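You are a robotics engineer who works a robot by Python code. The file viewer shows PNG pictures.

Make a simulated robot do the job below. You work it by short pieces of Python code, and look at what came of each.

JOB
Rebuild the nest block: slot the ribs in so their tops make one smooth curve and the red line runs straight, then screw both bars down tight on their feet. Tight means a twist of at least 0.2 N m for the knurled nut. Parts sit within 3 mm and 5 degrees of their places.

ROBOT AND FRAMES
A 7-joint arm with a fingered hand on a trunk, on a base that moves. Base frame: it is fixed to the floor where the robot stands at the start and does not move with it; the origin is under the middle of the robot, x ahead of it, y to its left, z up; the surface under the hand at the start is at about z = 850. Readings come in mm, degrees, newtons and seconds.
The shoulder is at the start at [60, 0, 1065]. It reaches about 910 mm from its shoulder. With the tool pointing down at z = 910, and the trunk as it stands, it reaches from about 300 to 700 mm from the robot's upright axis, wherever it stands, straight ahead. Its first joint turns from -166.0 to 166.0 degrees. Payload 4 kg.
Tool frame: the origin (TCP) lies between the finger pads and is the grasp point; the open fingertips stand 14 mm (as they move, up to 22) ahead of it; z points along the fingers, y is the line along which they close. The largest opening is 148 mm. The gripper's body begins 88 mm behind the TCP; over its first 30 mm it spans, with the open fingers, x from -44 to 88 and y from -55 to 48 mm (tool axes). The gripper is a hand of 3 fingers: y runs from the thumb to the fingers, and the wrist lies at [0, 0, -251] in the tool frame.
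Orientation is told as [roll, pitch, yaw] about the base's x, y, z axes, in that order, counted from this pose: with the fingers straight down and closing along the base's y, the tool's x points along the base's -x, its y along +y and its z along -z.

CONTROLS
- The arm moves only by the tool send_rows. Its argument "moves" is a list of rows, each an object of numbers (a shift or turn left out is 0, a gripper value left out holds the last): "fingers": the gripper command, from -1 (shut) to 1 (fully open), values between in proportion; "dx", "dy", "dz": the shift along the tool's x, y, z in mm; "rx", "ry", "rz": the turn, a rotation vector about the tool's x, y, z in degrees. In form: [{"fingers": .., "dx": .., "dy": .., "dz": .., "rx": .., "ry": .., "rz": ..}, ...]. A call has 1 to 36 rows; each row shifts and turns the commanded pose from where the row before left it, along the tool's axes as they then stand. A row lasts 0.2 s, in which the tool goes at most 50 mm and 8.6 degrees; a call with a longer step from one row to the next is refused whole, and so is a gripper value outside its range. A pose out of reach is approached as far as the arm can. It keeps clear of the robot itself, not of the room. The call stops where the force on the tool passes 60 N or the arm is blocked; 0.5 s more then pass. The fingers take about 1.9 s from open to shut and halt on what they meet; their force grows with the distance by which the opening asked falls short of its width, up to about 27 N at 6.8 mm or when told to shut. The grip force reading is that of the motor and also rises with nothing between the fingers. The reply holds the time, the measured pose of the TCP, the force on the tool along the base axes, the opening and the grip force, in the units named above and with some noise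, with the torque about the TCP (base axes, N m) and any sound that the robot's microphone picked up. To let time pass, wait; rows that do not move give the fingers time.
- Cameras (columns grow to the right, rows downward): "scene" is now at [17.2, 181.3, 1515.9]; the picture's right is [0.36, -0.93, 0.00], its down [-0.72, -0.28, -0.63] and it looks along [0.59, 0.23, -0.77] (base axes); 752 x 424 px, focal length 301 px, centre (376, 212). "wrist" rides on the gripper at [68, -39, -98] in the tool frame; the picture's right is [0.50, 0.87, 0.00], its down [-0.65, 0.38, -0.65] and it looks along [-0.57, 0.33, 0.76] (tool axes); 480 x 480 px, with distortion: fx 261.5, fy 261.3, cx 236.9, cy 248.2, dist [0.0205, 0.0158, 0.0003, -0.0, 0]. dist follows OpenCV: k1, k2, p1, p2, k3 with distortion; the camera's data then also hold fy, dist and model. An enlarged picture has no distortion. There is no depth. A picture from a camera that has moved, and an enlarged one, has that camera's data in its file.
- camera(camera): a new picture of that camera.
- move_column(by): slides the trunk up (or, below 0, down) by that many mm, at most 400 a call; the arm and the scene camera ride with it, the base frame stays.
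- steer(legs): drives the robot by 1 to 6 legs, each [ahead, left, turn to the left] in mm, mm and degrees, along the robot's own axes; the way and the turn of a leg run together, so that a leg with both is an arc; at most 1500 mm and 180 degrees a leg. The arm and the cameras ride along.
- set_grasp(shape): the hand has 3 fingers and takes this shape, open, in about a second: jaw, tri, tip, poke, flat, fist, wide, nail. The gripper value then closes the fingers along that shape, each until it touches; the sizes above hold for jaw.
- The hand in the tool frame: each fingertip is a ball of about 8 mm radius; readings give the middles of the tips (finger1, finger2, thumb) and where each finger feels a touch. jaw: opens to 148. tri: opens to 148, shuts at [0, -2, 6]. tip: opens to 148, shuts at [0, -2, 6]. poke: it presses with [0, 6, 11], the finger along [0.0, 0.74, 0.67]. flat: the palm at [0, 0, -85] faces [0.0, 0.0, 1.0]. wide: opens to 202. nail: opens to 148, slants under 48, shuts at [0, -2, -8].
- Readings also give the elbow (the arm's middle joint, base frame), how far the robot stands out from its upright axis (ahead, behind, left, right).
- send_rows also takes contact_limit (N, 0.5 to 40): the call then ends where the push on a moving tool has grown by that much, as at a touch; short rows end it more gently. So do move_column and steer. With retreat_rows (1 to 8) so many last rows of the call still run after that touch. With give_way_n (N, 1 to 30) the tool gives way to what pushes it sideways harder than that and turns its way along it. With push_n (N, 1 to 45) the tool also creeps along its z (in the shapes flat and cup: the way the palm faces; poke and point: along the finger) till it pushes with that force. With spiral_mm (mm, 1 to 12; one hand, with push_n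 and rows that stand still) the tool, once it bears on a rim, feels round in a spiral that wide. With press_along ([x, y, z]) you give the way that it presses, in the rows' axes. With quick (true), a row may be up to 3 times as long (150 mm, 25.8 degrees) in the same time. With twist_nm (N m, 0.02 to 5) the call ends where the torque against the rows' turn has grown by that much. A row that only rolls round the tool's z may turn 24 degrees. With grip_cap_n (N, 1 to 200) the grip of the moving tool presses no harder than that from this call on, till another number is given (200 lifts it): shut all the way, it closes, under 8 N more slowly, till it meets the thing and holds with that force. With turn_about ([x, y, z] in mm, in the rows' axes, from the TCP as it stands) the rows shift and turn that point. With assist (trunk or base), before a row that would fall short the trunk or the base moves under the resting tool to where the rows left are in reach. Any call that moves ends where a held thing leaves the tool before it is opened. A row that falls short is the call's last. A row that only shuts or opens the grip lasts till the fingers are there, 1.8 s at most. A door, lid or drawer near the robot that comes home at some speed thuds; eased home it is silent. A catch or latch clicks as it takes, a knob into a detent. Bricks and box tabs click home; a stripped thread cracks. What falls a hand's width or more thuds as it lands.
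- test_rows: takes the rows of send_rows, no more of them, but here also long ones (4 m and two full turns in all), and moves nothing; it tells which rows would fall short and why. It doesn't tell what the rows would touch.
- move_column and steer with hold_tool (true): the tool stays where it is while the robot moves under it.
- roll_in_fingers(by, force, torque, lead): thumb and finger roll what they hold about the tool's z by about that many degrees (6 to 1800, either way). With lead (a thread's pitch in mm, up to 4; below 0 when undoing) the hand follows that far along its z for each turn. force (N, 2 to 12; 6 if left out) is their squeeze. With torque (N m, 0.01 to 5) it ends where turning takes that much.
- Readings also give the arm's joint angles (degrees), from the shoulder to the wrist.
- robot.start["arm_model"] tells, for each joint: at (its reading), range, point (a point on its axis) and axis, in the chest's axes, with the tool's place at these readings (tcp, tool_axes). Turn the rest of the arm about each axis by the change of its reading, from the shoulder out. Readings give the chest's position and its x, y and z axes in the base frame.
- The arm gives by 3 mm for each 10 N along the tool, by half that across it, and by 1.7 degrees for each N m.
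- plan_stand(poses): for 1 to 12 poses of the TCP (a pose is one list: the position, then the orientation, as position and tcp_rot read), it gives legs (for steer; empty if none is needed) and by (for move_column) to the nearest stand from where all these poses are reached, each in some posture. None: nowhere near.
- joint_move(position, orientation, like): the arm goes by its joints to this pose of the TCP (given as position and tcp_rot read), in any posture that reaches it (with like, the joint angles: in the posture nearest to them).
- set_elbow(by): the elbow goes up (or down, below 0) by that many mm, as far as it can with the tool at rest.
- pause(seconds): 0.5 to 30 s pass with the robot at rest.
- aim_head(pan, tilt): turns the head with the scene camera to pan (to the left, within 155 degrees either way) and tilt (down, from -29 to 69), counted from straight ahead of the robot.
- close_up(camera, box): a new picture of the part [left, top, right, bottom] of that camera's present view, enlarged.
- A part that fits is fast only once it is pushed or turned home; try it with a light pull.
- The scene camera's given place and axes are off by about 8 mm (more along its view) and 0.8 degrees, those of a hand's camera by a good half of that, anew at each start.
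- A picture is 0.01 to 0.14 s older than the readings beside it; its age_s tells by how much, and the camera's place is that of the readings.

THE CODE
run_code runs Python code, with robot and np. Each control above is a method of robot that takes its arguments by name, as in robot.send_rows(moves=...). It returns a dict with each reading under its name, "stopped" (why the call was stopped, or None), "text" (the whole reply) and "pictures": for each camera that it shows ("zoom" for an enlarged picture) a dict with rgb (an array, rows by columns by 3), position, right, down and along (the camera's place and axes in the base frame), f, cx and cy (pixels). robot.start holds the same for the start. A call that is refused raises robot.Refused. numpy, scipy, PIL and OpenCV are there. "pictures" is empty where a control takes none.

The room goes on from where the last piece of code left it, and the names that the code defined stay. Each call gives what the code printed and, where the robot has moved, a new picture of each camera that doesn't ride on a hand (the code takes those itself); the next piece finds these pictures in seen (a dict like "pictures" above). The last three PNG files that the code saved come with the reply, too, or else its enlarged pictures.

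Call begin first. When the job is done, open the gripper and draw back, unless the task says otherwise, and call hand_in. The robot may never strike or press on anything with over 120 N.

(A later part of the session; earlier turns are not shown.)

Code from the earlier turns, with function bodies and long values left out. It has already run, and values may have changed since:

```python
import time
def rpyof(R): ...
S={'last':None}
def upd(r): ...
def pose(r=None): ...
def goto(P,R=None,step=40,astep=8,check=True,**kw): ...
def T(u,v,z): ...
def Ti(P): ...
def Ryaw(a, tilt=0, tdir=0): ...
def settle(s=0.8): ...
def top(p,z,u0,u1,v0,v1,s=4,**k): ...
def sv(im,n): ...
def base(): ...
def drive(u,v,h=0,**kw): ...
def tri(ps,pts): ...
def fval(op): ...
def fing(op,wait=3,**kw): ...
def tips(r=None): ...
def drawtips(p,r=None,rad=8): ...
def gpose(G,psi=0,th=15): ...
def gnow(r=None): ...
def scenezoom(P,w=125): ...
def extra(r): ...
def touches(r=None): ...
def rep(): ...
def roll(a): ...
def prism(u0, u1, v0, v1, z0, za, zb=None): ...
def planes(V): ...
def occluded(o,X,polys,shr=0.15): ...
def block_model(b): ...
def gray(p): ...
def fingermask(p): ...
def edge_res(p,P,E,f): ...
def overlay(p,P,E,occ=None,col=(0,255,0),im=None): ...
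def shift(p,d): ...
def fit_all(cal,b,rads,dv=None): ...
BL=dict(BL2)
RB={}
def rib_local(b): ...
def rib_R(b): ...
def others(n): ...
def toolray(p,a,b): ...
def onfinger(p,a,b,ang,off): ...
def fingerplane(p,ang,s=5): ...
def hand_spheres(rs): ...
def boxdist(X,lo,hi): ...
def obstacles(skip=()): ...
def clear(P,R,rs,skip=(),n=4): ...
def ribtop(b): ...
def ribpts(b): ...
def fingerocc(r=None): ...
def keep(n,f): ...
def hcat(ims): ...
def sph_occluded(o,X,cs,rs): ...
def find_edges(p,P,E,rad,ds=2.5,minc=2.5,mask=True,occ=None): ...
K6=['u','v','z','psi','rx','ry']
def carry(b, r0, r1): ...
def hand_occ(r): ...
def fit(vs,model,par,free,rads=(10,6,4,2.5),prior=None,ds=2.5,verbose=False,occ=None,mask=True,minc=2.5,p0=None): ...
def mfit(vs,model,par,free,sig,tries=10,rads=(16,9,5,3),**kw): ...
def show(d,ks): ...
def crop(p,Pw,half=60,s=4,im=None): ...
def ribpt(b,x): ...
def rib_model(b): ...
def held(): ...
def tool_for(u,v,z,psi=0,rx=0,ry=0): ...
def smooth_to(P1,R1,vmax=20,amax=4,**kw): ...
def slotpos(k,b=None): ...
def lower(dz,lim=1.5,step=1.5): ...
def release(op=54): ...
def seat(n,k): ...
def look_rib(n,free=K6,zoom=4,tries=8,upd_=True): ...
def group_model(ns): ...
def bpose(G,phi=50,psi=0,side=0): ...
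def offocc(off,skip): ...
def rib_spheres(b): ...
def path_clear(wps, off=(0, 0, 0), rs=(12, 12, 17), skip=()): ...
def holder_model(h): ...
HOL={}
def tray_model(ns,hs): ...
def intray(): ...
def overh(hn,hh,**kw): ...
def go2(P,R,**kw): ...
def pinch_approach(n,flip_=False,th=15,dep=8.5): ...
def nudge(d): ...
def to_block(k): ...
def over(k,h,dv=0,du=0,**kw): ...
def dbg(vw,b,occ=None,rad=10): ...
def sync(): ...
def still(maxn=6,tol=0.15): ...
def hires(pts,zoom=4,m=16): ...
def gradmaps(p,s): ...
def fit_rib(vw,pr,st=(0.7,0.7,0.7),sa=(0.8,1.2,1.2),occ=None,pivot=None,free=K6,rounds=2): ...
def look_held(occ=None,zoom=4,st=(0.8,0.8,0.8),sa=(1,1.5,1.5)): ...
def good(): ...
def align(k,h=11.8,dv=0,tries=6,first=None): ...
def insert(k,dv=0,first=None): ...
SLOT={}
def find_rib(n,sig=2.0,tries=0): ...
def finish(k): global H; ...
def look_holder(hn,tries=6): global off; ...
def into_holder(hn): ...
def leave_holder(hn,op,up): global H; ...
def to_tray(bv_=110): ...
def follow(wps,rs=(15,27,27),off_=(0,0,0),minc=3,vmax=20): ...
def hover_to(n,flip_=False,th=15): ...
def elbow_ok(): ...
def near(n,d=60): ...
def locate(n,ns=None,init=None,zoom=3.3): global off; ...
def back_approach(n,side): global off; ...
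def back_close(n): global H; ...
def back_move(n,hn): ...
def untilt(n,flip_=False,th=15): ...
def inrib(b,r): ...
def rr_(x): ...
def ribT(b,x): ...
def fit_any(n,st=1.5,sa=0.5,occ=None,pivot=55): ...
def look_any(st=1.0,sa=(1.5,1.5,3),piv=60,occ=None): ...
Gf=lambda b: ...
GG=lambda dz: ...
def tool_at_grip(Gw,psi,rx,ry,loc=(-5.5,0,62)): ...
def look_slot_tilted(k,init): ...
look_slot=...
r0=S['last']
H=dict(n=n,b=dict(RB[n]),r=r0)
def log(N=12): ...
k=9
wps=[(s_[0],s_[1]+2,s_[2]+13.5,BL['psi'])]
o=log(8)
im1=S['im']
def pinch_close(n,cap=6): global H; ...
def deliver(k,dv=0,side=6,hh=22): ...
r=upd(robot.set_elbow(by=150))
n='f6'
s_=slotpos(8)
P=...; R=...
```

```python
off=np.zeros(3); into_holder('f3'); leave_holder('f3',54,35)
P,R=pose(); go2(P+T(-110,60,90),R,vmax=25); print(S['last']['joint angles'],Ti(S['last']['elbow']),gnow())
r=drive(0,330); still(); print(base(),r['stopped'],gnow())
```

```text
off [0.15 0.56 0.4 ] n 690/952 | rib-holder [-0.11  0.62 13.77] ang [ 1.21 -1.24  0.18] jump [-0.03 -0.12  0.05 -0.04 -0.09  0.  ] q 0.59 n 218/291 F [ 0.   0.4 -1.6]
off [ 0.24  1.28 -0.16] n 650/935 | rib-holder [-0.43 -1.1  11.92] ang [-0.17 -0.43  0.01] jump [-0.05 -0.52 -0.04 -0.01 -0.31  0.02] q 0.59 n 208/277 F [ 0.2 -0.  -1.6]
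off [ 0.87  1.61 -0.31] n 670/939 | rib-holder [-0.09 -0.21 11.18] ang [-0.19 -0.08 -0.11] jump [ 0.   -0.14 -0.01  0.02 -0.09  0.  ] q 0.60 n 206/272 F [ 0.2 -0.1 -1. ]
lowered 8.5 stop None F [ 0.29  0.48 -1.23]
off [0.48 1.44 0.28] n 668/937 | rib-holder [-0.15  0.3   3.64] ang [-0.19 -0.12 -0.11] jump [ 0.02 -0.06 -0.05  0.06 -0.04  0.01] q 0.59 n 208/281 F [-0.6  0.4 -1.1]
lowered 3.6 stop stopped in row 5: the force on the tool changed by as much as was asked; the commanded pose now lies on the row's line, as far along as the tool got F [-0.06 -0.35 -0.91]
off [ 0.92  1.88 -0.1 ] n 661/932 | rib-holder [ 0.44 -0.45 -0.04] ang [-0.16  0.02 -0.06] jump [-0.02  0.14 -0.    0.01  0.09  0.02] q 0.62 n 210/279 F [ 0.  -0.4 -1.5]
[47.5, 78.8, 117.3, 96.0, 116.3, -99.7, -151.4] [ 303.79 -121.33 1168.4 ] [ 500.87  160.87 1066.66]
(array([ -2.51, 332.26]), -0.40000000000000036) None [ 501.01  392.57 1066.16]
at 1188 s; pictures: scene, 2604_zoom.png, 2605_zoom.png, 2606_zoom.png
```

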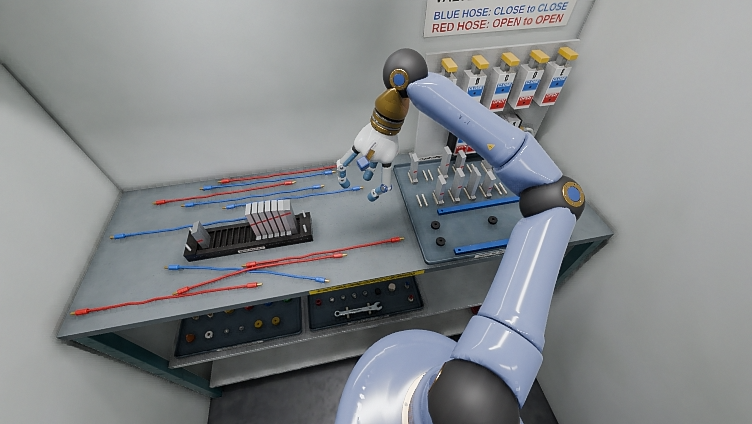

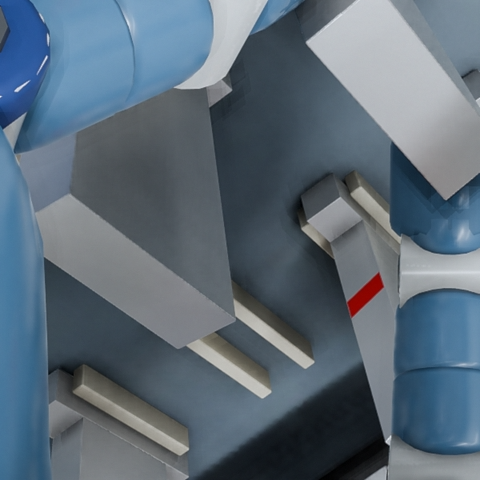

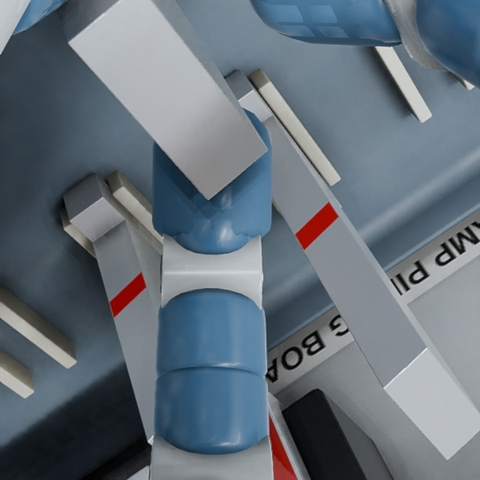

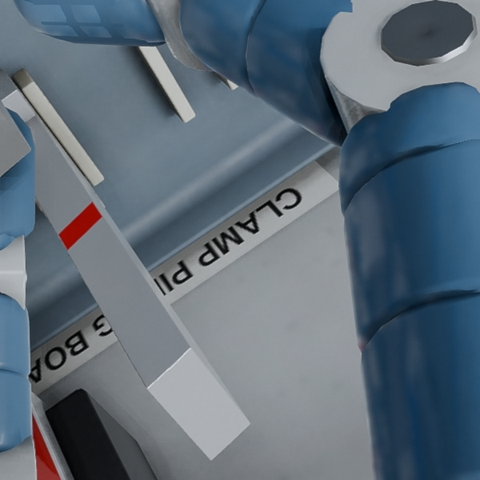

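```python
go2(T(450,370,1100),Ryaw(-60,15,90),vmax=25); print(S['last']['joint angles'])
try:
    r=upd(robot.joint_move(position=T(450,350,1110).tolist(),orientation=rpyof(Ryaw(-60)).tolist(),like=[0,8,0,100,0,72,-30])); print(r['joint angles'],r['stopped'],Ti(r['elbow']),r['force'])
except robot.Refused as e: print('refused',e)
```

```text
[56.1, 73.6, 121.1, 102.6, 123.5, -102.1, -150.7]
[-2.0, 5.2, 1.1, 100.0, 0.0, 74.9, -27.6] None [ 128.17  331.25 1409.5 ] [-0.5, 0.3, -0.8]
at 1197 s; pictures: scene
```

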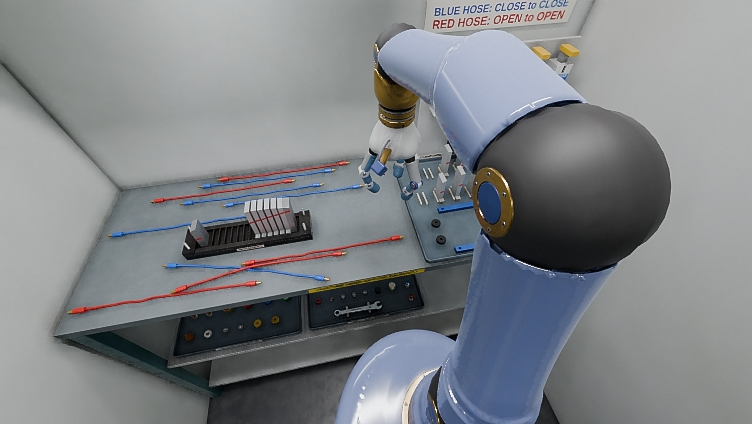

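```python
def posture():
    q=S['last']['joint angles']
    if q[5]<0 or abs(q[4])>90 or abs(q[6])>170: raise RuntimeError('posture %s'%q)
def pinch_approach(n,flip_=False,th=15,dep=11):
    ps=lambda: (RB[n]['psi']+90)%180-90+(180 if flip_ else 0)
    aim=np.array([0,-0.6 if flip_ else 0.6,-dep])
    GG=lambda dz: gpose(ribtop(RB[n])+aim+[0,0,dz],ps(),th)
    c=clear(*GG(0),[35]*3,skip=[n],n=2); print('clear',c)
    if c[0][0]<2.5: raise RuntimeError('no room')
    go2(*GG(35),vmax=25,amax=6); posture(); find_rib(n); S['im1']=S['im']
    smooth_to(*GG(25)); r=goto(*GG(0),step=3,contact_limit=2)
    if r['stopped']: raise RuntimeError('touched on the way down')
    find_rib(n,1.0)
    for i in range(5):
        d=gnow()-(ribtop(RB[n])+aim)
        if abs(d[0])<0.9 and abs(d[1])<0.6 and abs(d[2])<1.3: break
        smooth_to(*GG(0)); find_rib(n,0.8)
    d=gnow()-(ribtop(RB[n])+aim); print('pinch point error',d)
    if abs(d[1])>0.9 or abs(d[0])>1.3 or abs(d[2])>2: raise RuntimeError('off centre')
still(); to_tray(110); hover_to(n,th=16); pinch_approach(n,False,16); pinch_close(n); deliver(8,side=10,hh=30)
```

```text
base (array([  0.71, 111.52]), -0.7000000000000011) [545.0, 291.0, 324.0, 298.0]
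clear [(9.5, 'f2', 2), (30.1, 'f4', 21)]
f6 at [612.14 103.84 853.79  -0.14   0.03   0.01] jump [-0.06 -0.02  0.49 -0.14] q 0.59 n 246/289
f6 at [612.83 103.52 853.44  -0.14  -0.09  -0.04] jump [ 0.69 -0.33 -0.35 -0.  ] q 0.59 n 274/322
f6 at [612.77 103.81 852.94  -0.12   0.04  -0.06] jump [-0.06  0.3  -0.5   0.02] q 0.60 n 269/316
pinch point error [-0.02 -0.03 -0.16]
34.0 gf 6.3 F [-0.3  0.1 -0.1] tips [[612.7, 133.9, 955.6], [637.4, 106.4, 945.5], [589.6, 106.6, 945.5]] touch [None, [631.5, 106.3, 944.9], [596.0, 106.3, 944.8]]
held [611.64 106.78 861.82  -0.32  -0.84  -0.61] jump [-0.94  1.39 -4.12 -0.23 -0.9  -0.67] q 0.41 n 172/233
contacts [None, array([21.2, -0.9, -7.3]), array([-14.8,  -0.8,  -6.7])]
33.9 gf 6.4 F [ 0.   0.  -1.6] tips [[613.1, 134.4, 968.9], [637.9, 107.0, 958.8], [590.1, 107.1, 958.7]] touch [None, [631.8, 107.2, 958.0], [595.8, 107.5, 958.2]]
Traceback (most recent call last):
  File "code95", line 21, in <module>
    still(); to_tray(110); hover_to(n,th=16); pinch_approach(n,False,16); pinch_close(n); deliver(8,side=10,hh=30)
                                                                          ~~~~~~~~~~~^^^
  File "code92", line 11, in pinch_close
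    if f['z']-z0<9 or S['last']['gripper_force']<3 or f['n']<0.55*f['N']: rep(); sv(S['im'],'a'); raise RuntimeError('check hold')
                                                                                                  ^^^^^^^^^^^^^^^^^^^^^^^^^^^^^^^^
RuntimeError: check hold
at 1223 s; pictures: scene, a.png
```

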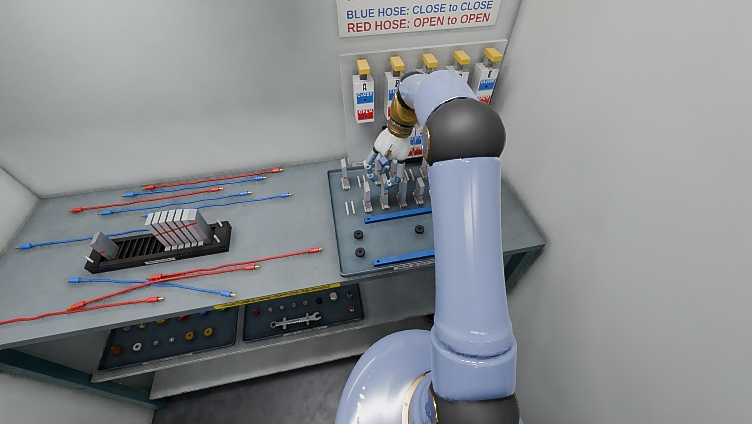

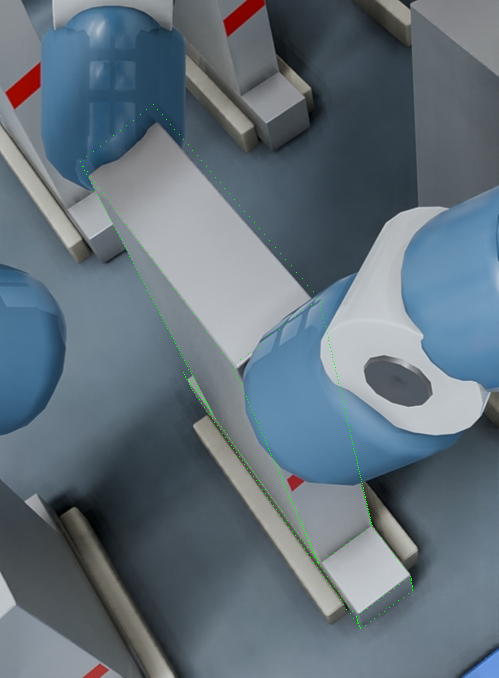

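```python
vw=hires(ribpts(held()),zoom=4); pr={**H['b'],'z':H['b']['z']-4}
f=fit_rib(vw,pr,(1.5,1.5,2.5),(1,1,1),occ=others(n),rounds=3); show(f,K6); print(f['q'],inrib(f,S['last'])); im1=overlay(vw,*rib_model(f))[::-1,::-1]
lower(10,lim=1.5,step=1); rep(); sv(im1,'a')
```

```text
{'u': 613.14, 'v': 106.18, 'z': 855.14, 'psi': 0.43, 'rx': -0.81, 'ry': -0.3, 'med': 0.42, 'n': 184.0, 'N': 268.0, 'sc': 48.78}
0.5399475320601572 ([None, array([19.2, -0.6, -0.5]), array([-16.8,  -0. ,  -0.1])], [array([ 0.8, 26.6, 10.8]), array([25.3, -0.8,  0.2]), array([-22.6,  -0.4,   0.4])])
lowered 3.1 stop stopped in row 5: the force on the tool changed by as much as was asked; the commanded pose now lies on the row's line, as far along as the tool got F [ 0.03 -0.18 -0.49]
33.9 gf 5.7 F [ 0.  -0.2 -0.5] tips [[612.4, 133.3, 965.8], [637.2, 105.9, 955.7], [589.4, 106.0, 955.7]] touch [None, [631.1, 105.8, 955.5], [596.1, 106.3, 955.7]]
at 1225 s; pictures: scene, a.png
```

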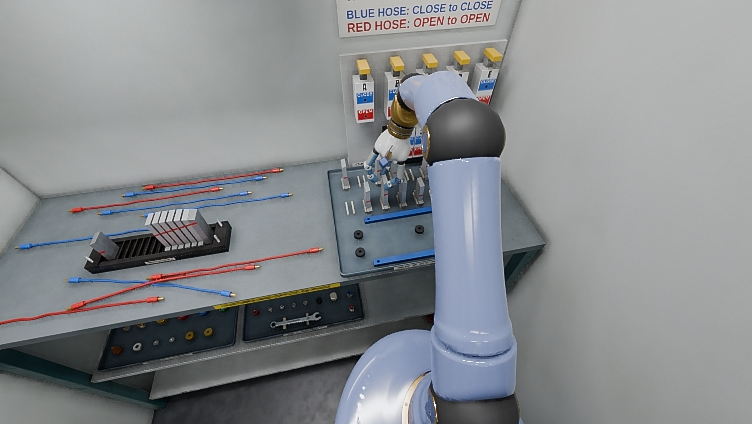

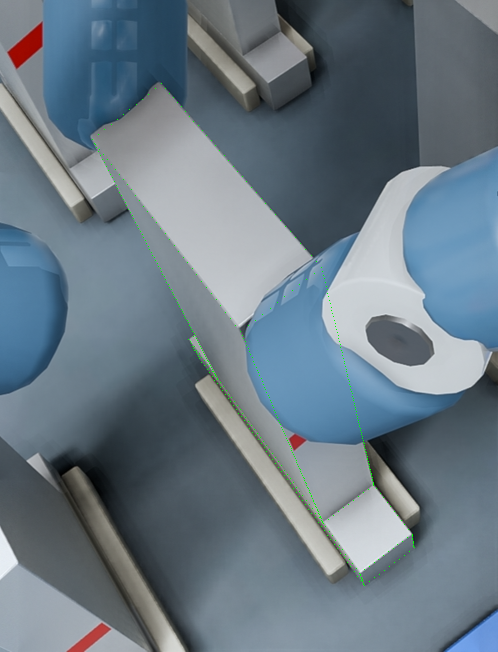

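```python
H['b']=f; off=np.zeros(3); leave_holder('f3',54,30)
hover_to(n,th=24); pinch_approach(n,False,24,dep=22)
r0=S['last']; fing(45,2,grip_cap_n=6); fing(27,5,grip_cap_n=6); settle(1.5); rep()
H=dict(n=n,b=dict(RB[n]),r=r0)
def depth_now():
    still(); pr=held(); vw=hires(ribpts(pr),zoom=3.3,m=20)
    f=fit_rib(vw,pr,(1.2,1.2,2.5),(1,1,1),occ=others(H['n']),rounds=2,pivot=(pr['hl']+pr['hr'])/2-20); H.update(b=f,r=S['last']); held(); S['im']=overlay(vw,*rib_model(f))[::-1,::-1]
    d=rib_R(f).T@(gnow()-ribtop(f)); print('t',S['last']['t'],'pinch in rib',d,'ang',np.array([f[k_] for k_ in K6[3:]]),'z %.1f q %.2f gf %.1f'%(f['z'],f['q'],S['last']['gripper_force'])); return d
depth_now(); P,R=pose(); goto(P+[0,0,4],R,step=2); depth_now()
def wiggle(N):
    P,R=pose(); mv=[]
    for d in ([0,0,2],[2,0,0],[2,0,0],[0,0,-2],[-2,0,0],[-2,0,0]):
        dd=R.T@T(*d); mv.append(dict(dx=float(dd[0]),dy=float(dd[1]),dz=float(dd[2])))
    g=[]
    for i in range(N):
        r=upd(robot.send_rows(moves=mv)); g.append(r['gripper_force'])
        if r['stopped']: print(r['stopped']); break
    print('gf',np.array(g))
t0=time.time()
for i in range(3): wiggle(10); depth_now()
print(time.time()-t0); sv(S['im'],'a')
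```

```text
clear [(5.4, 'f2', 2), (25.6, 'f4', 21)]
f6 at [613.11 105.37 853.43   0.51   0.05   0.01] jump [-0.02  1.51  0.13  0.51] q 0.65 n 173/190
f6 at [613.07 106.77 852.59   0.73   0.13  -0.01] jump [-0.04  1.39 -0.84  0.21] q 0.52 n 158/230
f6 at [612.8  107.39 853.87   0.95   0.24   0.05] jump [-0.27  0.63  1.28  0.23] q 0.56 n 188/273
pinch point error [ 0.07 -0.36 -0.12]
35.8 gf 5.8 F [-0.2 -0.   0.1] tips [[611.8, 131.9, 949.1], [637.4, 107.7, 934.0], [590.1, 107.5, 934.0]] touch [None, [631.1, 108.7, 933.1], [595.7, 107.3, 934.3]]
t 1246.2 pinch in rib [ -0.14  -0.65 -22.99] ang [ 1.57 -1.16  0.06] z 854.3 q 0.59 gf 5.7
t 1247.6 pinch in rib [  0.13  -0.47 -22.97] ang [ 1.33 -0.91 -0.21] z 857.8 q 0.61 gf 6.3
gf [6.  6.1 6.3 6.1 6.  5.6 6.  6.2 6.3 6.1]
t 1263.3 pinch in rib [  0.1    0.07 -22.32] ang [-0.14 -0.45  0.97] z 857.0 q 0.61 gf 6.3
gf [6.4 5.5 6.1 5.3 6.3 5.8 6.1 6.3 6.3 6. ]
t 1279.4 pinch in rib [  0.71   0.01 -22.42] ang [ 0.52 -0.28 -0.33] z 857.9 q 0.58 gf 6.2
gf [5.4 6.6 5.8 6.6 6.2 5.9 6.1 5.5 5.8 5.9]
t 1295.7 pinch in rib [  0.34  -0.05 -22.42] ang [ 0.53 -0.29  0.21] z 857.7 q 0.60 gf 6.4
131.50602459907532
at 1296 s; pictures: scene, a.png
```

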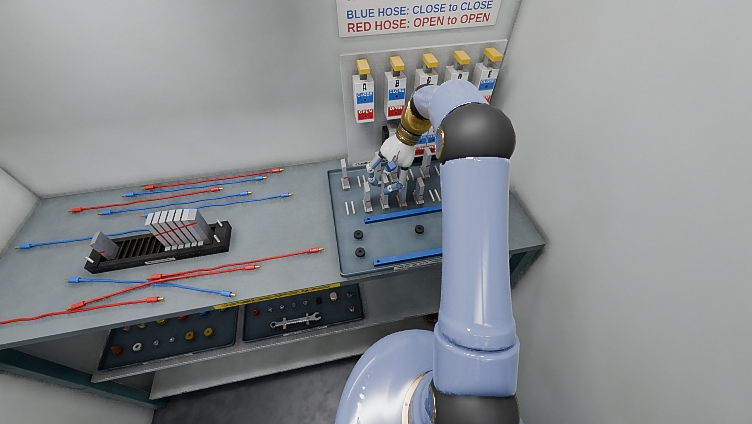

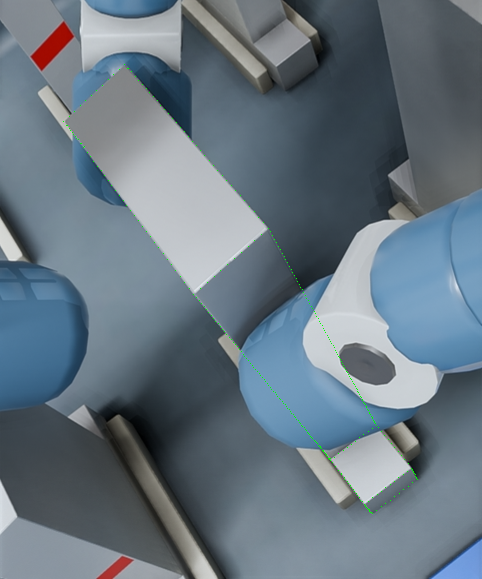

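```python
def look_held(occ=None,zoom=3.6,st=(0.9,0.9,1.5),sa=(1,1.5,1.5)):
    if 'raw' not in S['last']: still()
    pr=held(); vw=hires(ribpts(pr),zoom=zoom,m=18); oc=others(H['n']) if occ is None else occ; piv=(pr['hl']+pr['hr'])/2-15
    f=fit_rib(vw,pr,st,sa,occ=oc,pivot=piv)
    if f['q']<0.47:
        f2=fit_rib(vw,{**pr,'z':pr['z']-7},(1.5,1.5,4),(1.5,1.5,2),occ=oc,pivot=piv,rounds=4)
        if f2['sc']>f['sc']: f=f2
    H.update(b=f,r=S['last']); held(); d=rib_R(f).T@(gnow()-ribtop(f))
    print('held',np.array([f[k] for k in K6]),'jump',np.array([f[k]-pr[k] for k in K6]),'pinch',d,'q %.2f n %d/%d'%(f['q'],f['n'],f['N']))
    S['im']=overlay(vw,*rib_model(f))[::-1,::-1]
    if f['z']-pr['z']<-4: sv(S['im'],'a'); raise RuntimeError('slipped')
    return vw,f
def entry(k,rs=(16,27,27)):
    s_=slotpos(k); out=[]
    for hh in (18,24,30,38,46,54,62,70):
        for side in (8,14,20,26,32,4,0):
            w=[]; b0=held()
            path=[(u_,side,hh) for u_ in np.linspace(490,s_[0],8)]+[(s_[0],side+(0.8-side)*t,hh+(13-hh)*t) for t in np.linspace(0,1,6)]
            for i,(u_,sd,h_) in enumerate(path):
                P,R=tool_for(u_,s_[1]+sd,s_[2]+h_,0.75); c=clear(P,R,rs,skip=[H['n']],n=1)[0][0]
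                X=rib_spheres({**b0,'u':u_,'v':s_[1]+sd,'z':s_[2]+h_,'psi':0,'rx':0,'ry':0})
                c2=min(boxdist(X,lo,hi).min()-6 for k_,(lo,hi) in obstacles([H['n'],'table']).items())
                if i<8: w.append(min(c,c2+2))
                else: w.append(min(c+6,c2+6))
            out.append((min(w),side,hh))
        ok=[o for o in out if o[0]>=5.5]
        if ok: return ok[0][1:],ok[0][0]
    o=max(out); return o[1:],o[0]
def deliver(k,dv=0):
    (side,hh),c=entry(k); print('entry',side,hh,c)
    if c<3: raise RuntimeError('no entry')
    b=held(); b0=base()[0][1]; ps=180 if abs(b['psi'])>90 else 0; s_=slotpos(k); bv_=float(np.clip(s_[1]+side,560,700)); rel=s_[1]+side-bv_
    follow([(b['u'],b['v'],882,ps),(488,b['v'],885,ps)],vmax=10); look_held()
    if abs(b0+rel-b['v'])>60: follow([(488,b0+rel,885,ps)],vmax=12)
    if ps:
        v_=held()['v']; smooth_to(*tool_for(488,v_,885,270),amax=5); smooth_to(*tool_for(488,v_,885,359.9),amax=5); look_held()
    r=drive(0,float(np.clip(base()[0][1]+s_[1]+side-held()['v'],560,705))); still(); print('base',base())
    if r['stopped']: raise RuntimeError('drive')
    look_held(); s_=slotpos(k); posture()
    follow([(490,s_[1]+side,s_[2]+hh,BL['psi']),(s_[0],s_[1]+side,s_[2]+hh,BL['psi'])],minc=1.5,vmax=8)
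    look_held(); look_slot(k); good(); over(k,13,0.8,vmax=5)
    e,a=insert(k,dv); S['im2']=S['im']; finish(k); sv(hcat([S['im2'],S['im']]),'a')
def finish(k):
    global H
    n=H['n']; dep=ribtop(held())[2]-gnow()[2]; fing(54,4); still(); t=S['last'].get('touch')
    if t and any(t): rep(); raise RuntimeError('still touching')
    seat(n,k); SLOT[n]=k; H={}
    P,R=pose(); r=goto(P+[0,0,dep+24],R,step=4,contact_limit=2)
    if r['stopped']: raise RuntimeError('touched on the way up')
    f=find_rib(n,1.0); seat(n,k)
s_=slotpos(8); P,R=tool_for(s_[0],s_[1],s_[2],0.75); print(clear(P,R,(16,27,27),skip=[n]),clear(P,R,(35,35,35),skip=[n]))
deliver(8)
```

```text
[(1.8, 'b7', 22), (12.5, 'f1', 21), (20.0, 'b5', 21), (28.9, 'f7', 20)] [(5.6, 'b7', 22), (16.1, 'f1', 22), (22.7, 'b5', 21), (30.3, 'f7', 20)]
entry 20 18 6.9
path [(1.7, 'table', -1), (26.0, 'table', -1)]
Traceback (most recent call last):
  File "code98", line 53, in <module>
    deliver(8)
    ~~~~~~~^^^
  File "code98", line 34, in deliver
    follow([(b['u'],b['v'],882,ps),(488,b['v'],885,ps)],vmax=10); look_held()
    ~~~~~~^^^^^^^^^^^^^^^^^^^^^^^^^^^^^^^^^^^^^^^^^^^^^^^^^^^^^^
  File "code66", line 14, in follow
    if min(x[0] for x in c)<minc: raise RuntimeError('path')
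                                  ^^^^^^^^^^^^^^^^^^^^^^^^^^
RuntimeError: path
at 1296 s; pictures: none, as the robot has not moved
```

```python
P,R=pose(); goto(P+[0,0,10],R,step=2); still(); look_held(); deliver(8)
```

```text
held [612.26 106.29 865.14   0.71   0.24  -0.15] jump [ 0.38  0.91 -0.02  0.18  0.59 -0.24] pinch [  0.29  -0.14 -22.4 ] q 0.56 n 152/172
entry 20 18 6.9
path [(9.1, 'table', -1), (26.0, 'table', -1)]
held [489.61 108.78 885.47  -0.18   0.34  -0.2 ] jump [ 0.08  0.44 -0.11  0.01  0.31 -0.04] pinch [  0.27  -0.13 -22.29] q 0.58 n 161/188
base (array([ -1.7 , 706.06]), -0.6000000000000014)
held [485.66 703.67 884.25  -0.07   0.44  -0.28] jump [-0.01  0.15  0.15  0.04  0.09 -0.05] pinch [  0.36  -0.15 -22.44] q 0.72 n 211/247
path [(16.8, 'b7', 11), (6.9, 'b7', 11)]
held [571.63 727.06 885.55   0.68   0.38  -0.07] jump [-0.    0.43 -0.11  0.09  0.32  0.01] pinch [  0.34  -0.13 -22.33] q 0.66 n 194/235
blk [570.93 713.23  -0.19   0.71] n 259/326 | rib-slot [ 0.58 21.82 18.75] ang [-0.06  0.38 -0.08] q 0.65 n 191/229 F [ 0.1 -0.  -1.1]
blk [569.99 712.91  -0.5    0.75] n 273/336 | rib-slot [ 0.09  0.58 12.77] ang [0.41 0.02 0.12] q 0.68 n 187/234 F [-0.  -0.2 -1.3]
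blk [570.56 711.79  -1.11   0.71] n 283/340 | rib-slot [ 0.21 -0.07 11.48] ang [-0.14  0.03  0.15] q 0.70 n 204/241 F [-0.2 -0.5 -1.5]
lowered 7.7 stop None F [-0.16  0.05 -1.15]
blk [570.95 712.9   -0.98   0.73] n 269/320 | rib-slot [-0.29 -0.37  3.96] ang [-0.08  0.01  0.15] q 0.69 n 208/240 F [-0.5  0.2 -1.3]
lowered 3.3 stop stopped in row 6: the force on the tool changed by as much as was asked; the commanded pose now lies on the row's line, as far along as the tool got F [-0.05 -0.12 -0.63]
blk [572.43 711.28  -0.64   0.85] n 243/320 | rib-slot [-0.18 -0.4   1.25] ang [-0.43 -0.26 -0.31] q 0.65 n 198/236 F [ 0.1 -0.1 -0.2]
f6 at [570.85 703.98 867.01   0.53  -0.08   0.  ] jump [-1.7   0.7   0.72 -0.31] q 0.71 n 217/254
at 1334 s; pictures: scene, a.png
```

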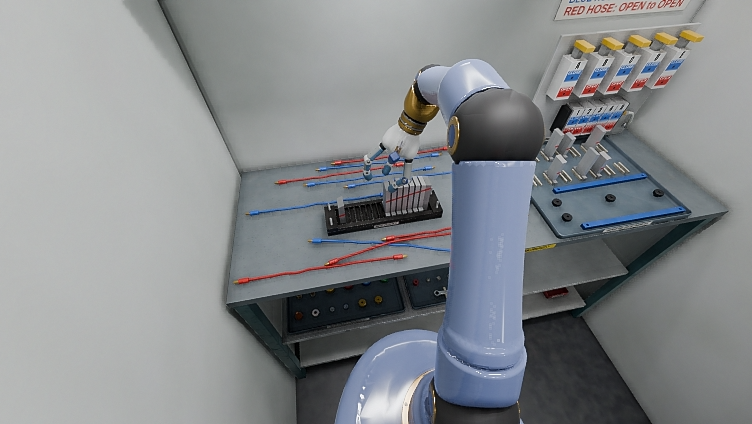

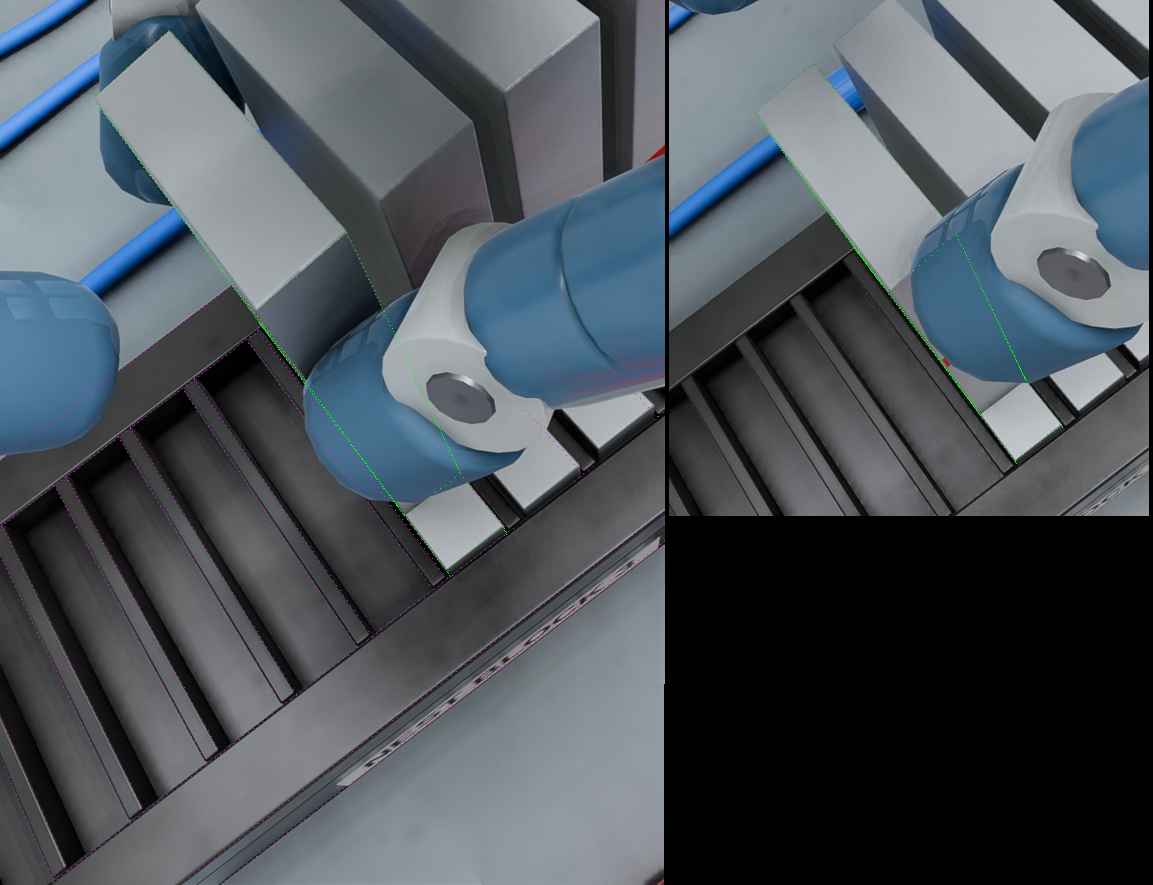

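```python
to_tray(130); n='b3'; GOFF=np.array([-3.5,-0.3,-17.5]); back_approach(n,0); back_close(n); back_move(n,'f1'); sv(S['im2'],'a'); print(S['last']['joint angles'])
```

```text
base (array([  1.48, 130.86]), -0.5) [546.0, 292.0, 325.0, 316.0]
clear [(9.0, 'f4', 10), (16.9, 'b4', 12), (33.4, 'valves', 1)]
off [2.65 0.36 1.67] n 419/636 | rib vs group [ 0.54 -0.72 -0.95 -0.04] q 0.56 n 179/225 elbow [ 251.   92. 1353.]
off [3.47 1.23 1.65] n 380/599 | rib vs group [ 0.49 -0.43 -0.94  0.22] q 0.57 n 189/238 elbow [ 260.   90. 1346.]
off [ 3.4  -0.18  2.01] n 314/523 | rib vs group [ 0.42 -0.51 -0.96  0.08] q 0.58 n 196/254 elbow [ 269.   79. 1336.]
off [3.04 0.02 0.17] n 300/502 | rib vs group [ 0.25 -0.46 -0.3  -0.24] q 0.59 n 214/274 elbow [ 281.   68. 1328.]
off [ 3.02 -0.37  1.82] n 307/484 | rib vs group [ 0.21 -0.33 -0.47 -0.03] q 0.58 n 215/274 elbow [ 282.   74. 1322.]
grip point error [-0.36 -0.14 -0.04]
17.9 gf 9.7 F [-0.3  0.2  0.1] tips [[718.6, 93.8, 945.2], [708.5, 93.8, 935.1], [715.4, 116.6, 938.0]] touch [[718.5, 99.1, 944.1], [710.5, 99.3, 934.9], [715.9, 111.3, 938.5]]
held [718.23 100.9  866.54  -3.57  -2.4    0.82] jump [-1.   -2.4  -0.56 -3.55 -2.46  0.81] pinch [-11.9    0.8  -26.44] q 0.54 n 235/258
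path 4 [(2.8, 'f4', 10), (2.8, 'f4', 10), (31.7, 'f2', -1), (11.2, 'table', -1)]
Traceback (most recent call last):
  File "code100", line 2, in <module>
    to_tray(130); n='b3'; GOFF=np.array([-3.5,-0.3,-17.5]); back_approach(n,0); back_close(n); back_move(n,'f1'); sv(S['im2'],'a'); print(S['last']['joint angles'])
                                                                                               ~~~~~~~~~^^^^^^^^
  File "code69", line 8, in back_move
    if min(x[0] for x in c)<4: raise RuntimeError('path')
                               ^^^^^^^^^^^^^^^^^^^^^^^^^^
RuntimeError: path
at 1371 s; pictures: scene, 2959_zoom.png, 2960_zoom.png, 2961_zoom.png
```

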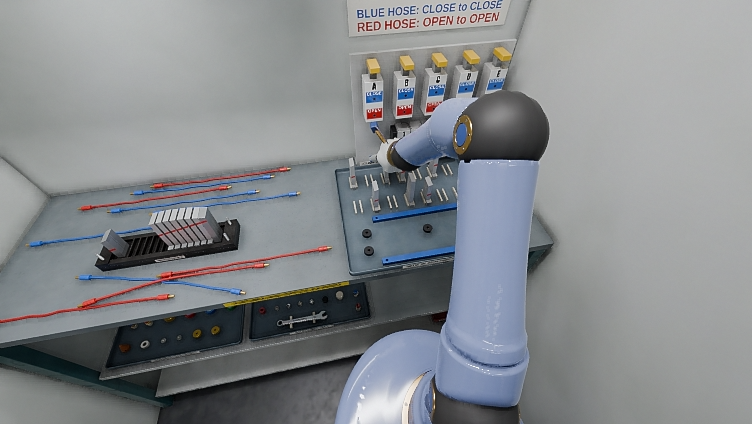

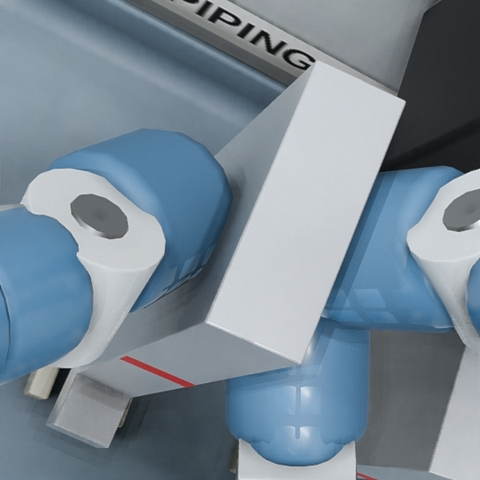

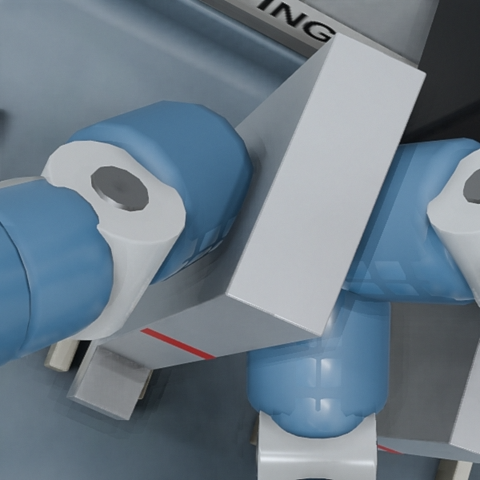

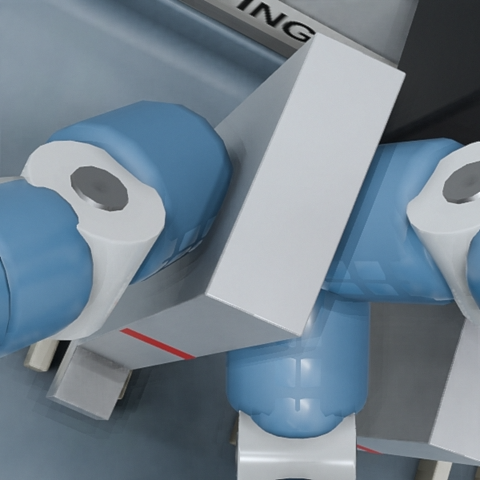

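```python
def back_move(n,hn):
    b=held(); ps=180 if abs(b['psi'])>90 else 0; h=HOL[hn]; hu,hv=h['u']+off[0],h['v']+off[1]; z0=max(b['z'],880)
    low=[(700,b['v'],878,ps),(664+off[0],b['v'],885,ps),(664+off[0],hv,885,ps),(hu,hv,885,ps),(hu,hv,869,ps)]
    high=[(695,b['v'],z0,ps),(685,b['v'],975,ps),(hu,hv,975,ps),(hu,hv,869,ps)]
    c=path_clear(low,off,rs=(10,10,17)); wps=low if min(x[0] for x in c)>=7 else high
    c=path_clear(wps,off,rs=(10,10,17)); print('path',len(wps),c)
    if min(x[0] for x in c)<4: raise RuntimeError('path')
    P,R=tool_for(hu,hv,854,ps); c=clear(P-T(*off),R,[23]*3,skip=[n]); print('open clear',c)
    if c[0][0]<2.5: raise RuntimeError('no room to open')
    for w in wps: go2(*tool_for(*w),vmax=15); elbow_ok()
    look_held(occ=offocc(off,n),st=(1,1,1),sa=(1.2,1.5,3.0))
    into_holder(hn); S['im2']=S['im']; leave_holder(hn,30,55)
    P,R=pose(); smooth_to(P+T(-25,0,35),R)
P,R=pose(); smooth_to(P+T(-10,8,40),R,vmax=10); still()
back_move(n,'f1'); sv(S['im2'],'a'); print(S['last']['joint angles'])
```

```text
path 4 [(28.9, 'f4', 10), (28.9, 'f4', 10), (31.7, 'f2', -1), (11.2, 'table', -1)]
open clear [(14.2, 'f2', 12), (53.1, 'table', 12), (66.2, 'b1', 2), (110.3, 'f4', 10)]
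held [615.03 202.9  869.47  -0.62  -1.12  -0.01] jump [-0.2  -1.26 -0.16 -0.58 -0.87  0.26] pinch [-12.05   0.81 -26.3 ] q 0.60 n 226/252
off [2.83 0.3  0.91] n 329/492 | rib-holder [ 0.62 -5.03 15.24] ang [-0.61 -1.12 -0.  ] jump [ 0.01 -0.01 -0.02  0.01 -0.    0.01] q 0.60 n 233/250 F [-0.1 -0.1 -1.1]
off [ 3.3   1.51 -0.4 ] n 369/529 | rib-holder [-0.42 -0.83 11.5 ] ang [ 0.03 -0.25 -0.13] jump [-0.04 -0.03 -0.05  0.02 -0.02  0.04] q 0.59 n 212/236 F [-0.2 -0.  -1.4]
off [2.73 1.01 0.15] n 371/536 | rib-holder [-0.79  0.34 11.5 ] ang [0.09 0.32 0.38] jump [ 0.   -0.03 -0.01  0.01 -0.02 -0.  ] q 0.58 n 212/234 F [ 0.  -0.  -0.9]
lowered 7.8 stop None F [-0.13 -0.2  -1.04]
off [2.62 0.61 0.7 ] n 382/543 | rib-holder [-0.83 -0.05  3.82] ang [-0.01  0.24  0.29] jump [-0.   -0.07 -0.02 -0.   -0.05  0.01] q 0.58 n 212/230 F [ 0.  -0.4 -1.4]
lowered 3.8 stop stopped in row 6: the force on the tool changed by as much as was asked; the commanded pose now lies on the row's line, as far along as the tool got F [-0.36  0.15 -1.13]
off [2.45 1.47 0.52] n 384/543 | rib-holder [0.2  0.1  0.72] ang [0.18 0.17 0.07] jump [ 0.44 -0.19  0.12  0.09 -0.17 -0.28] q 0.57 n 207/226 F [ 0.3  0.3 -1. ]
[1.4, 7.3, 10.6, 129.7, 15.6, -8.2, 79.1]
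at 1403 s; pictures: scene, a.png
```

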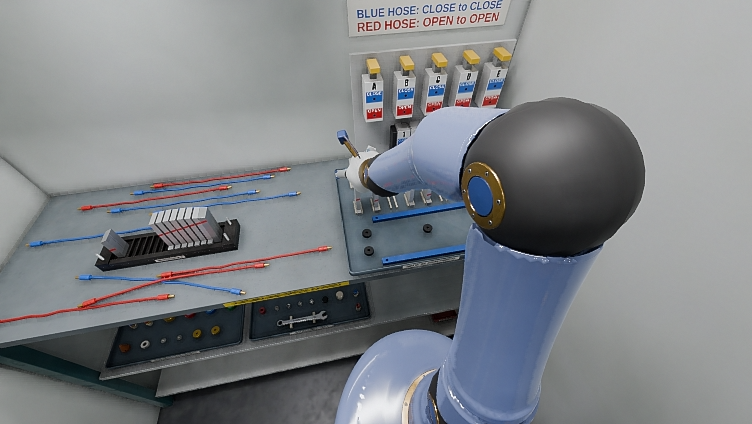

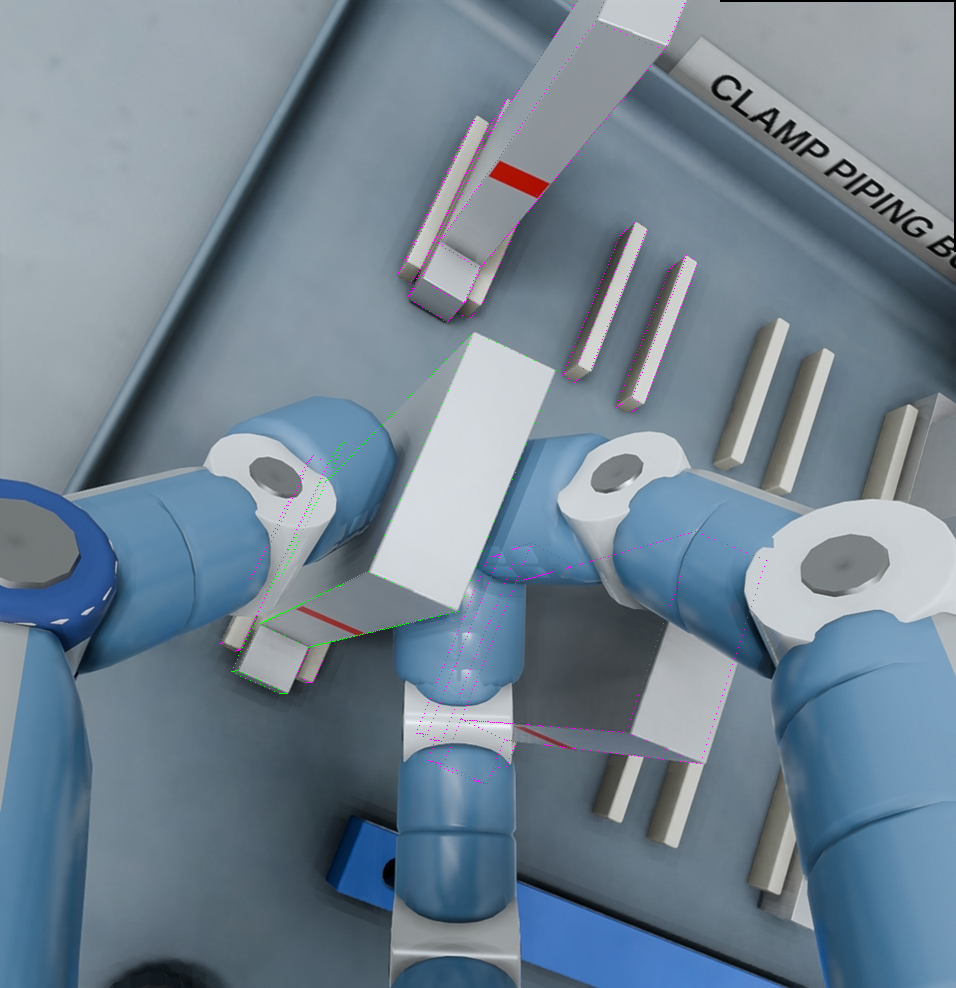

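```python
def pinch_approach(n,flip_=False,th=15,dep=22):
    ps=lambda: (RB[n]['psi']+90)%180-90+(180 if flip_ else 0)
    aim=np.array([0,-0.6 if flip_ else 0.6,-dep])
    GG=lambda dz: gpose(ribtop(RB[n])+aim+[0,0,dz],ps(),th)
    c=clear(*GG(0),[35]*3,skip=[n],n=2); print('clear',c)
    if c[0][0]<2.5: raise RuntimeError('no room')
    go2(*GG(dep+25),vmax=25,amax=6); posture(); find_rib(n); S['im1']=S['im']
    smooth_to(*GG(dep+14)); r=goto(*GG(0),step=3,contact_limit=2)
    if r['stopped']: raise RuntimeError('touched on the way down')
    find_rib(n,1.0)
    for i in range(5):
        d=gnow()-(ribtop(RB[n])+aim)
        if abs(d[0])<0.9 and abs(d[1])<0.6 and abs(d[2])<1.3: break
        smooth_to(*GG(0)); find_rib(n,0.8)
    d=gnow()-(ribtop(RB[n])+aim); print('pinch point error',d)
    if abs(d[1])>0.9 or abs(d[0])>1.3 or abs(d[2])>2: raise RuntimeError('off centre')
untilt(n,False,20); pinch_approach(n,False,20,22); pinch_close(n); deliver(7)
```

```text
clear [(29.2, 'f2', 21), (33.1, 'b1', 11)]
b3 at [613.23 209.55 853.39   0.65   0.02  -0.11] jump [1.44 1.95 0.09 0.65] q 0.61 n 248/309
b3 at [611.92 209.64 854.13   0.64   0.07  -0.07] jump [-1.3   0.09  0.74 -0.01] q 0.59 n 239/307
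b3 at [611.68 209.6  853.53   0.63   0.07   0.01] jump [-0.25 -0.04 -0.6  -0.01] q 0.60 n 232/308
pinch point error [-0.29 -0.1  -0.26]
35.7 gf 6.3 F [-0.1  0.  -0. ] tips [[611.5, 236.9, 944.5], [634.9, 211.7, 931.5], [588.3, 210.2, 931.9]] touch [None, [629.2, 211.4, 932.1], [593.2, 210.0, 932.1]]
held [609.7  208.85 866.95  -0.08  -0.83   0.87] jump [-2.26  0.04  0.61 -0.72 -0.89  0.97] pinch [  0.66  -0.75 -22.85] q 0.64 n 196/261
contacts [None, array([ 19.2,  -0.3, -22.2]), array([-16.3,  -0.1, -23.1])]
entry 20 18 7.3
path [(10.9, 'table', -1), (26.0, 'table', -1)]
held [488.32 209.49 884.77   0.28  -0.02  -0.59] jump [ 0.77 -0.16 -0.32  0.24 -0.14 -0.74] pinch [  0.89  -0.79 -22.54] q 0.54 n 159/236
base (array([ -1.27, 659.92]), -0.10000000000000142)
held [485.87 739.29 885.25   0.46   0.12  -0.57] jump [ 0.04  0.1   0.05  0.05  0.11 -0.04] pinch [  0.9   -0.74 -22.59] q 0.63 n 183/253
path [(18.1, 'f6', 11), (7.1, 'f6', 11)]
held [573.1  738.58 885.14   0.55  -0.15   0.02] jump [-0.07  0.15  0.02 -0.    0.08  0.01] pinch [  0.95  -0.78 -22.6 ] q 0.62 n 162/238
blk [571.07 713.41  -0.67   0.74] n 262/318 | rib-slot [ 2.13 17.17 18.88] ang [-0.19 -0.16  0.01] q 0.61 n 159/238 F [ 0.1  0.1 -1.4]
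blk [570.05 711.83  -0.5    0.8 ] n 293/333 | rib-slot [ 0.87  1.07 13.13] ang [ 0.32 -0.15 -0.02] q 0.64 n 177/254 F [ 0.1  0.3 -0.9]
blk [570.46 712.81   0.28   0.84] n 270/335 | rib-slot [-0.53 -0.74 11.78] ang [-0.16 -0.09 -0.05] q 0.66 n 178/254 F [-0.1  0.2 -1.1]
blk [570.84 712.2   -1.16   0.74] n 295/339 | rib-slot [ 0.65  0.72 11.64] ang [-0.18  0.3   0.04] q 0.65 n 179/254 F [-0.1  0.  -1.4]
blk [570.73 712.59  -0.94   0.81] n 277/337 | rib-slot [-0.46 -0.63 12.12] ang [-0.16 -0.07  0.08] q 0.66 n 179/257 F [-0.1 -0.  -1.3]
blk [571.43 712.44  -0.36   0.73] n 265/337 | rib-slot [-0.41  0.27 11.04] ang [0.3  0.04 0.01] q 0.66 n 172/255 F [ 0.  -0.2 -1.2]
lowered 7.8 stop None F [-0.34 -0.27 -1.05]
blk [571.67 712.2   -0.7    0.74] n 270/323 | rib-slot [ 0.06 -0.08  4.69] ang [ 0.31 -0.61  0.17] q 0.63 n 185/249 F [-0.1 -0.1 -1.3]
lowered 3.5 stop stopped in row 6: the force on the tool changed by as much as was asked; the commanded pose now lies on the row's line, as far along as the tool got F [ 0.04  0.04 -0.58]
blk [569.98 712.87  -0.44   0.77] n 257/322 | rib-slot [-0.05 -0.14  1.29] ang [ 0.43 -0.65 -0.06] q 0.64 n 167/234 F [ 0.3 -0.  -1.1]
b3 at [571.41 720.54 867.82   1.18   0.02  -0.06] jump [ 1.54 -0.33  1.33  0.42] q 0.62 n 249/295
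at 1471 s; pictures: scene, a.png
```

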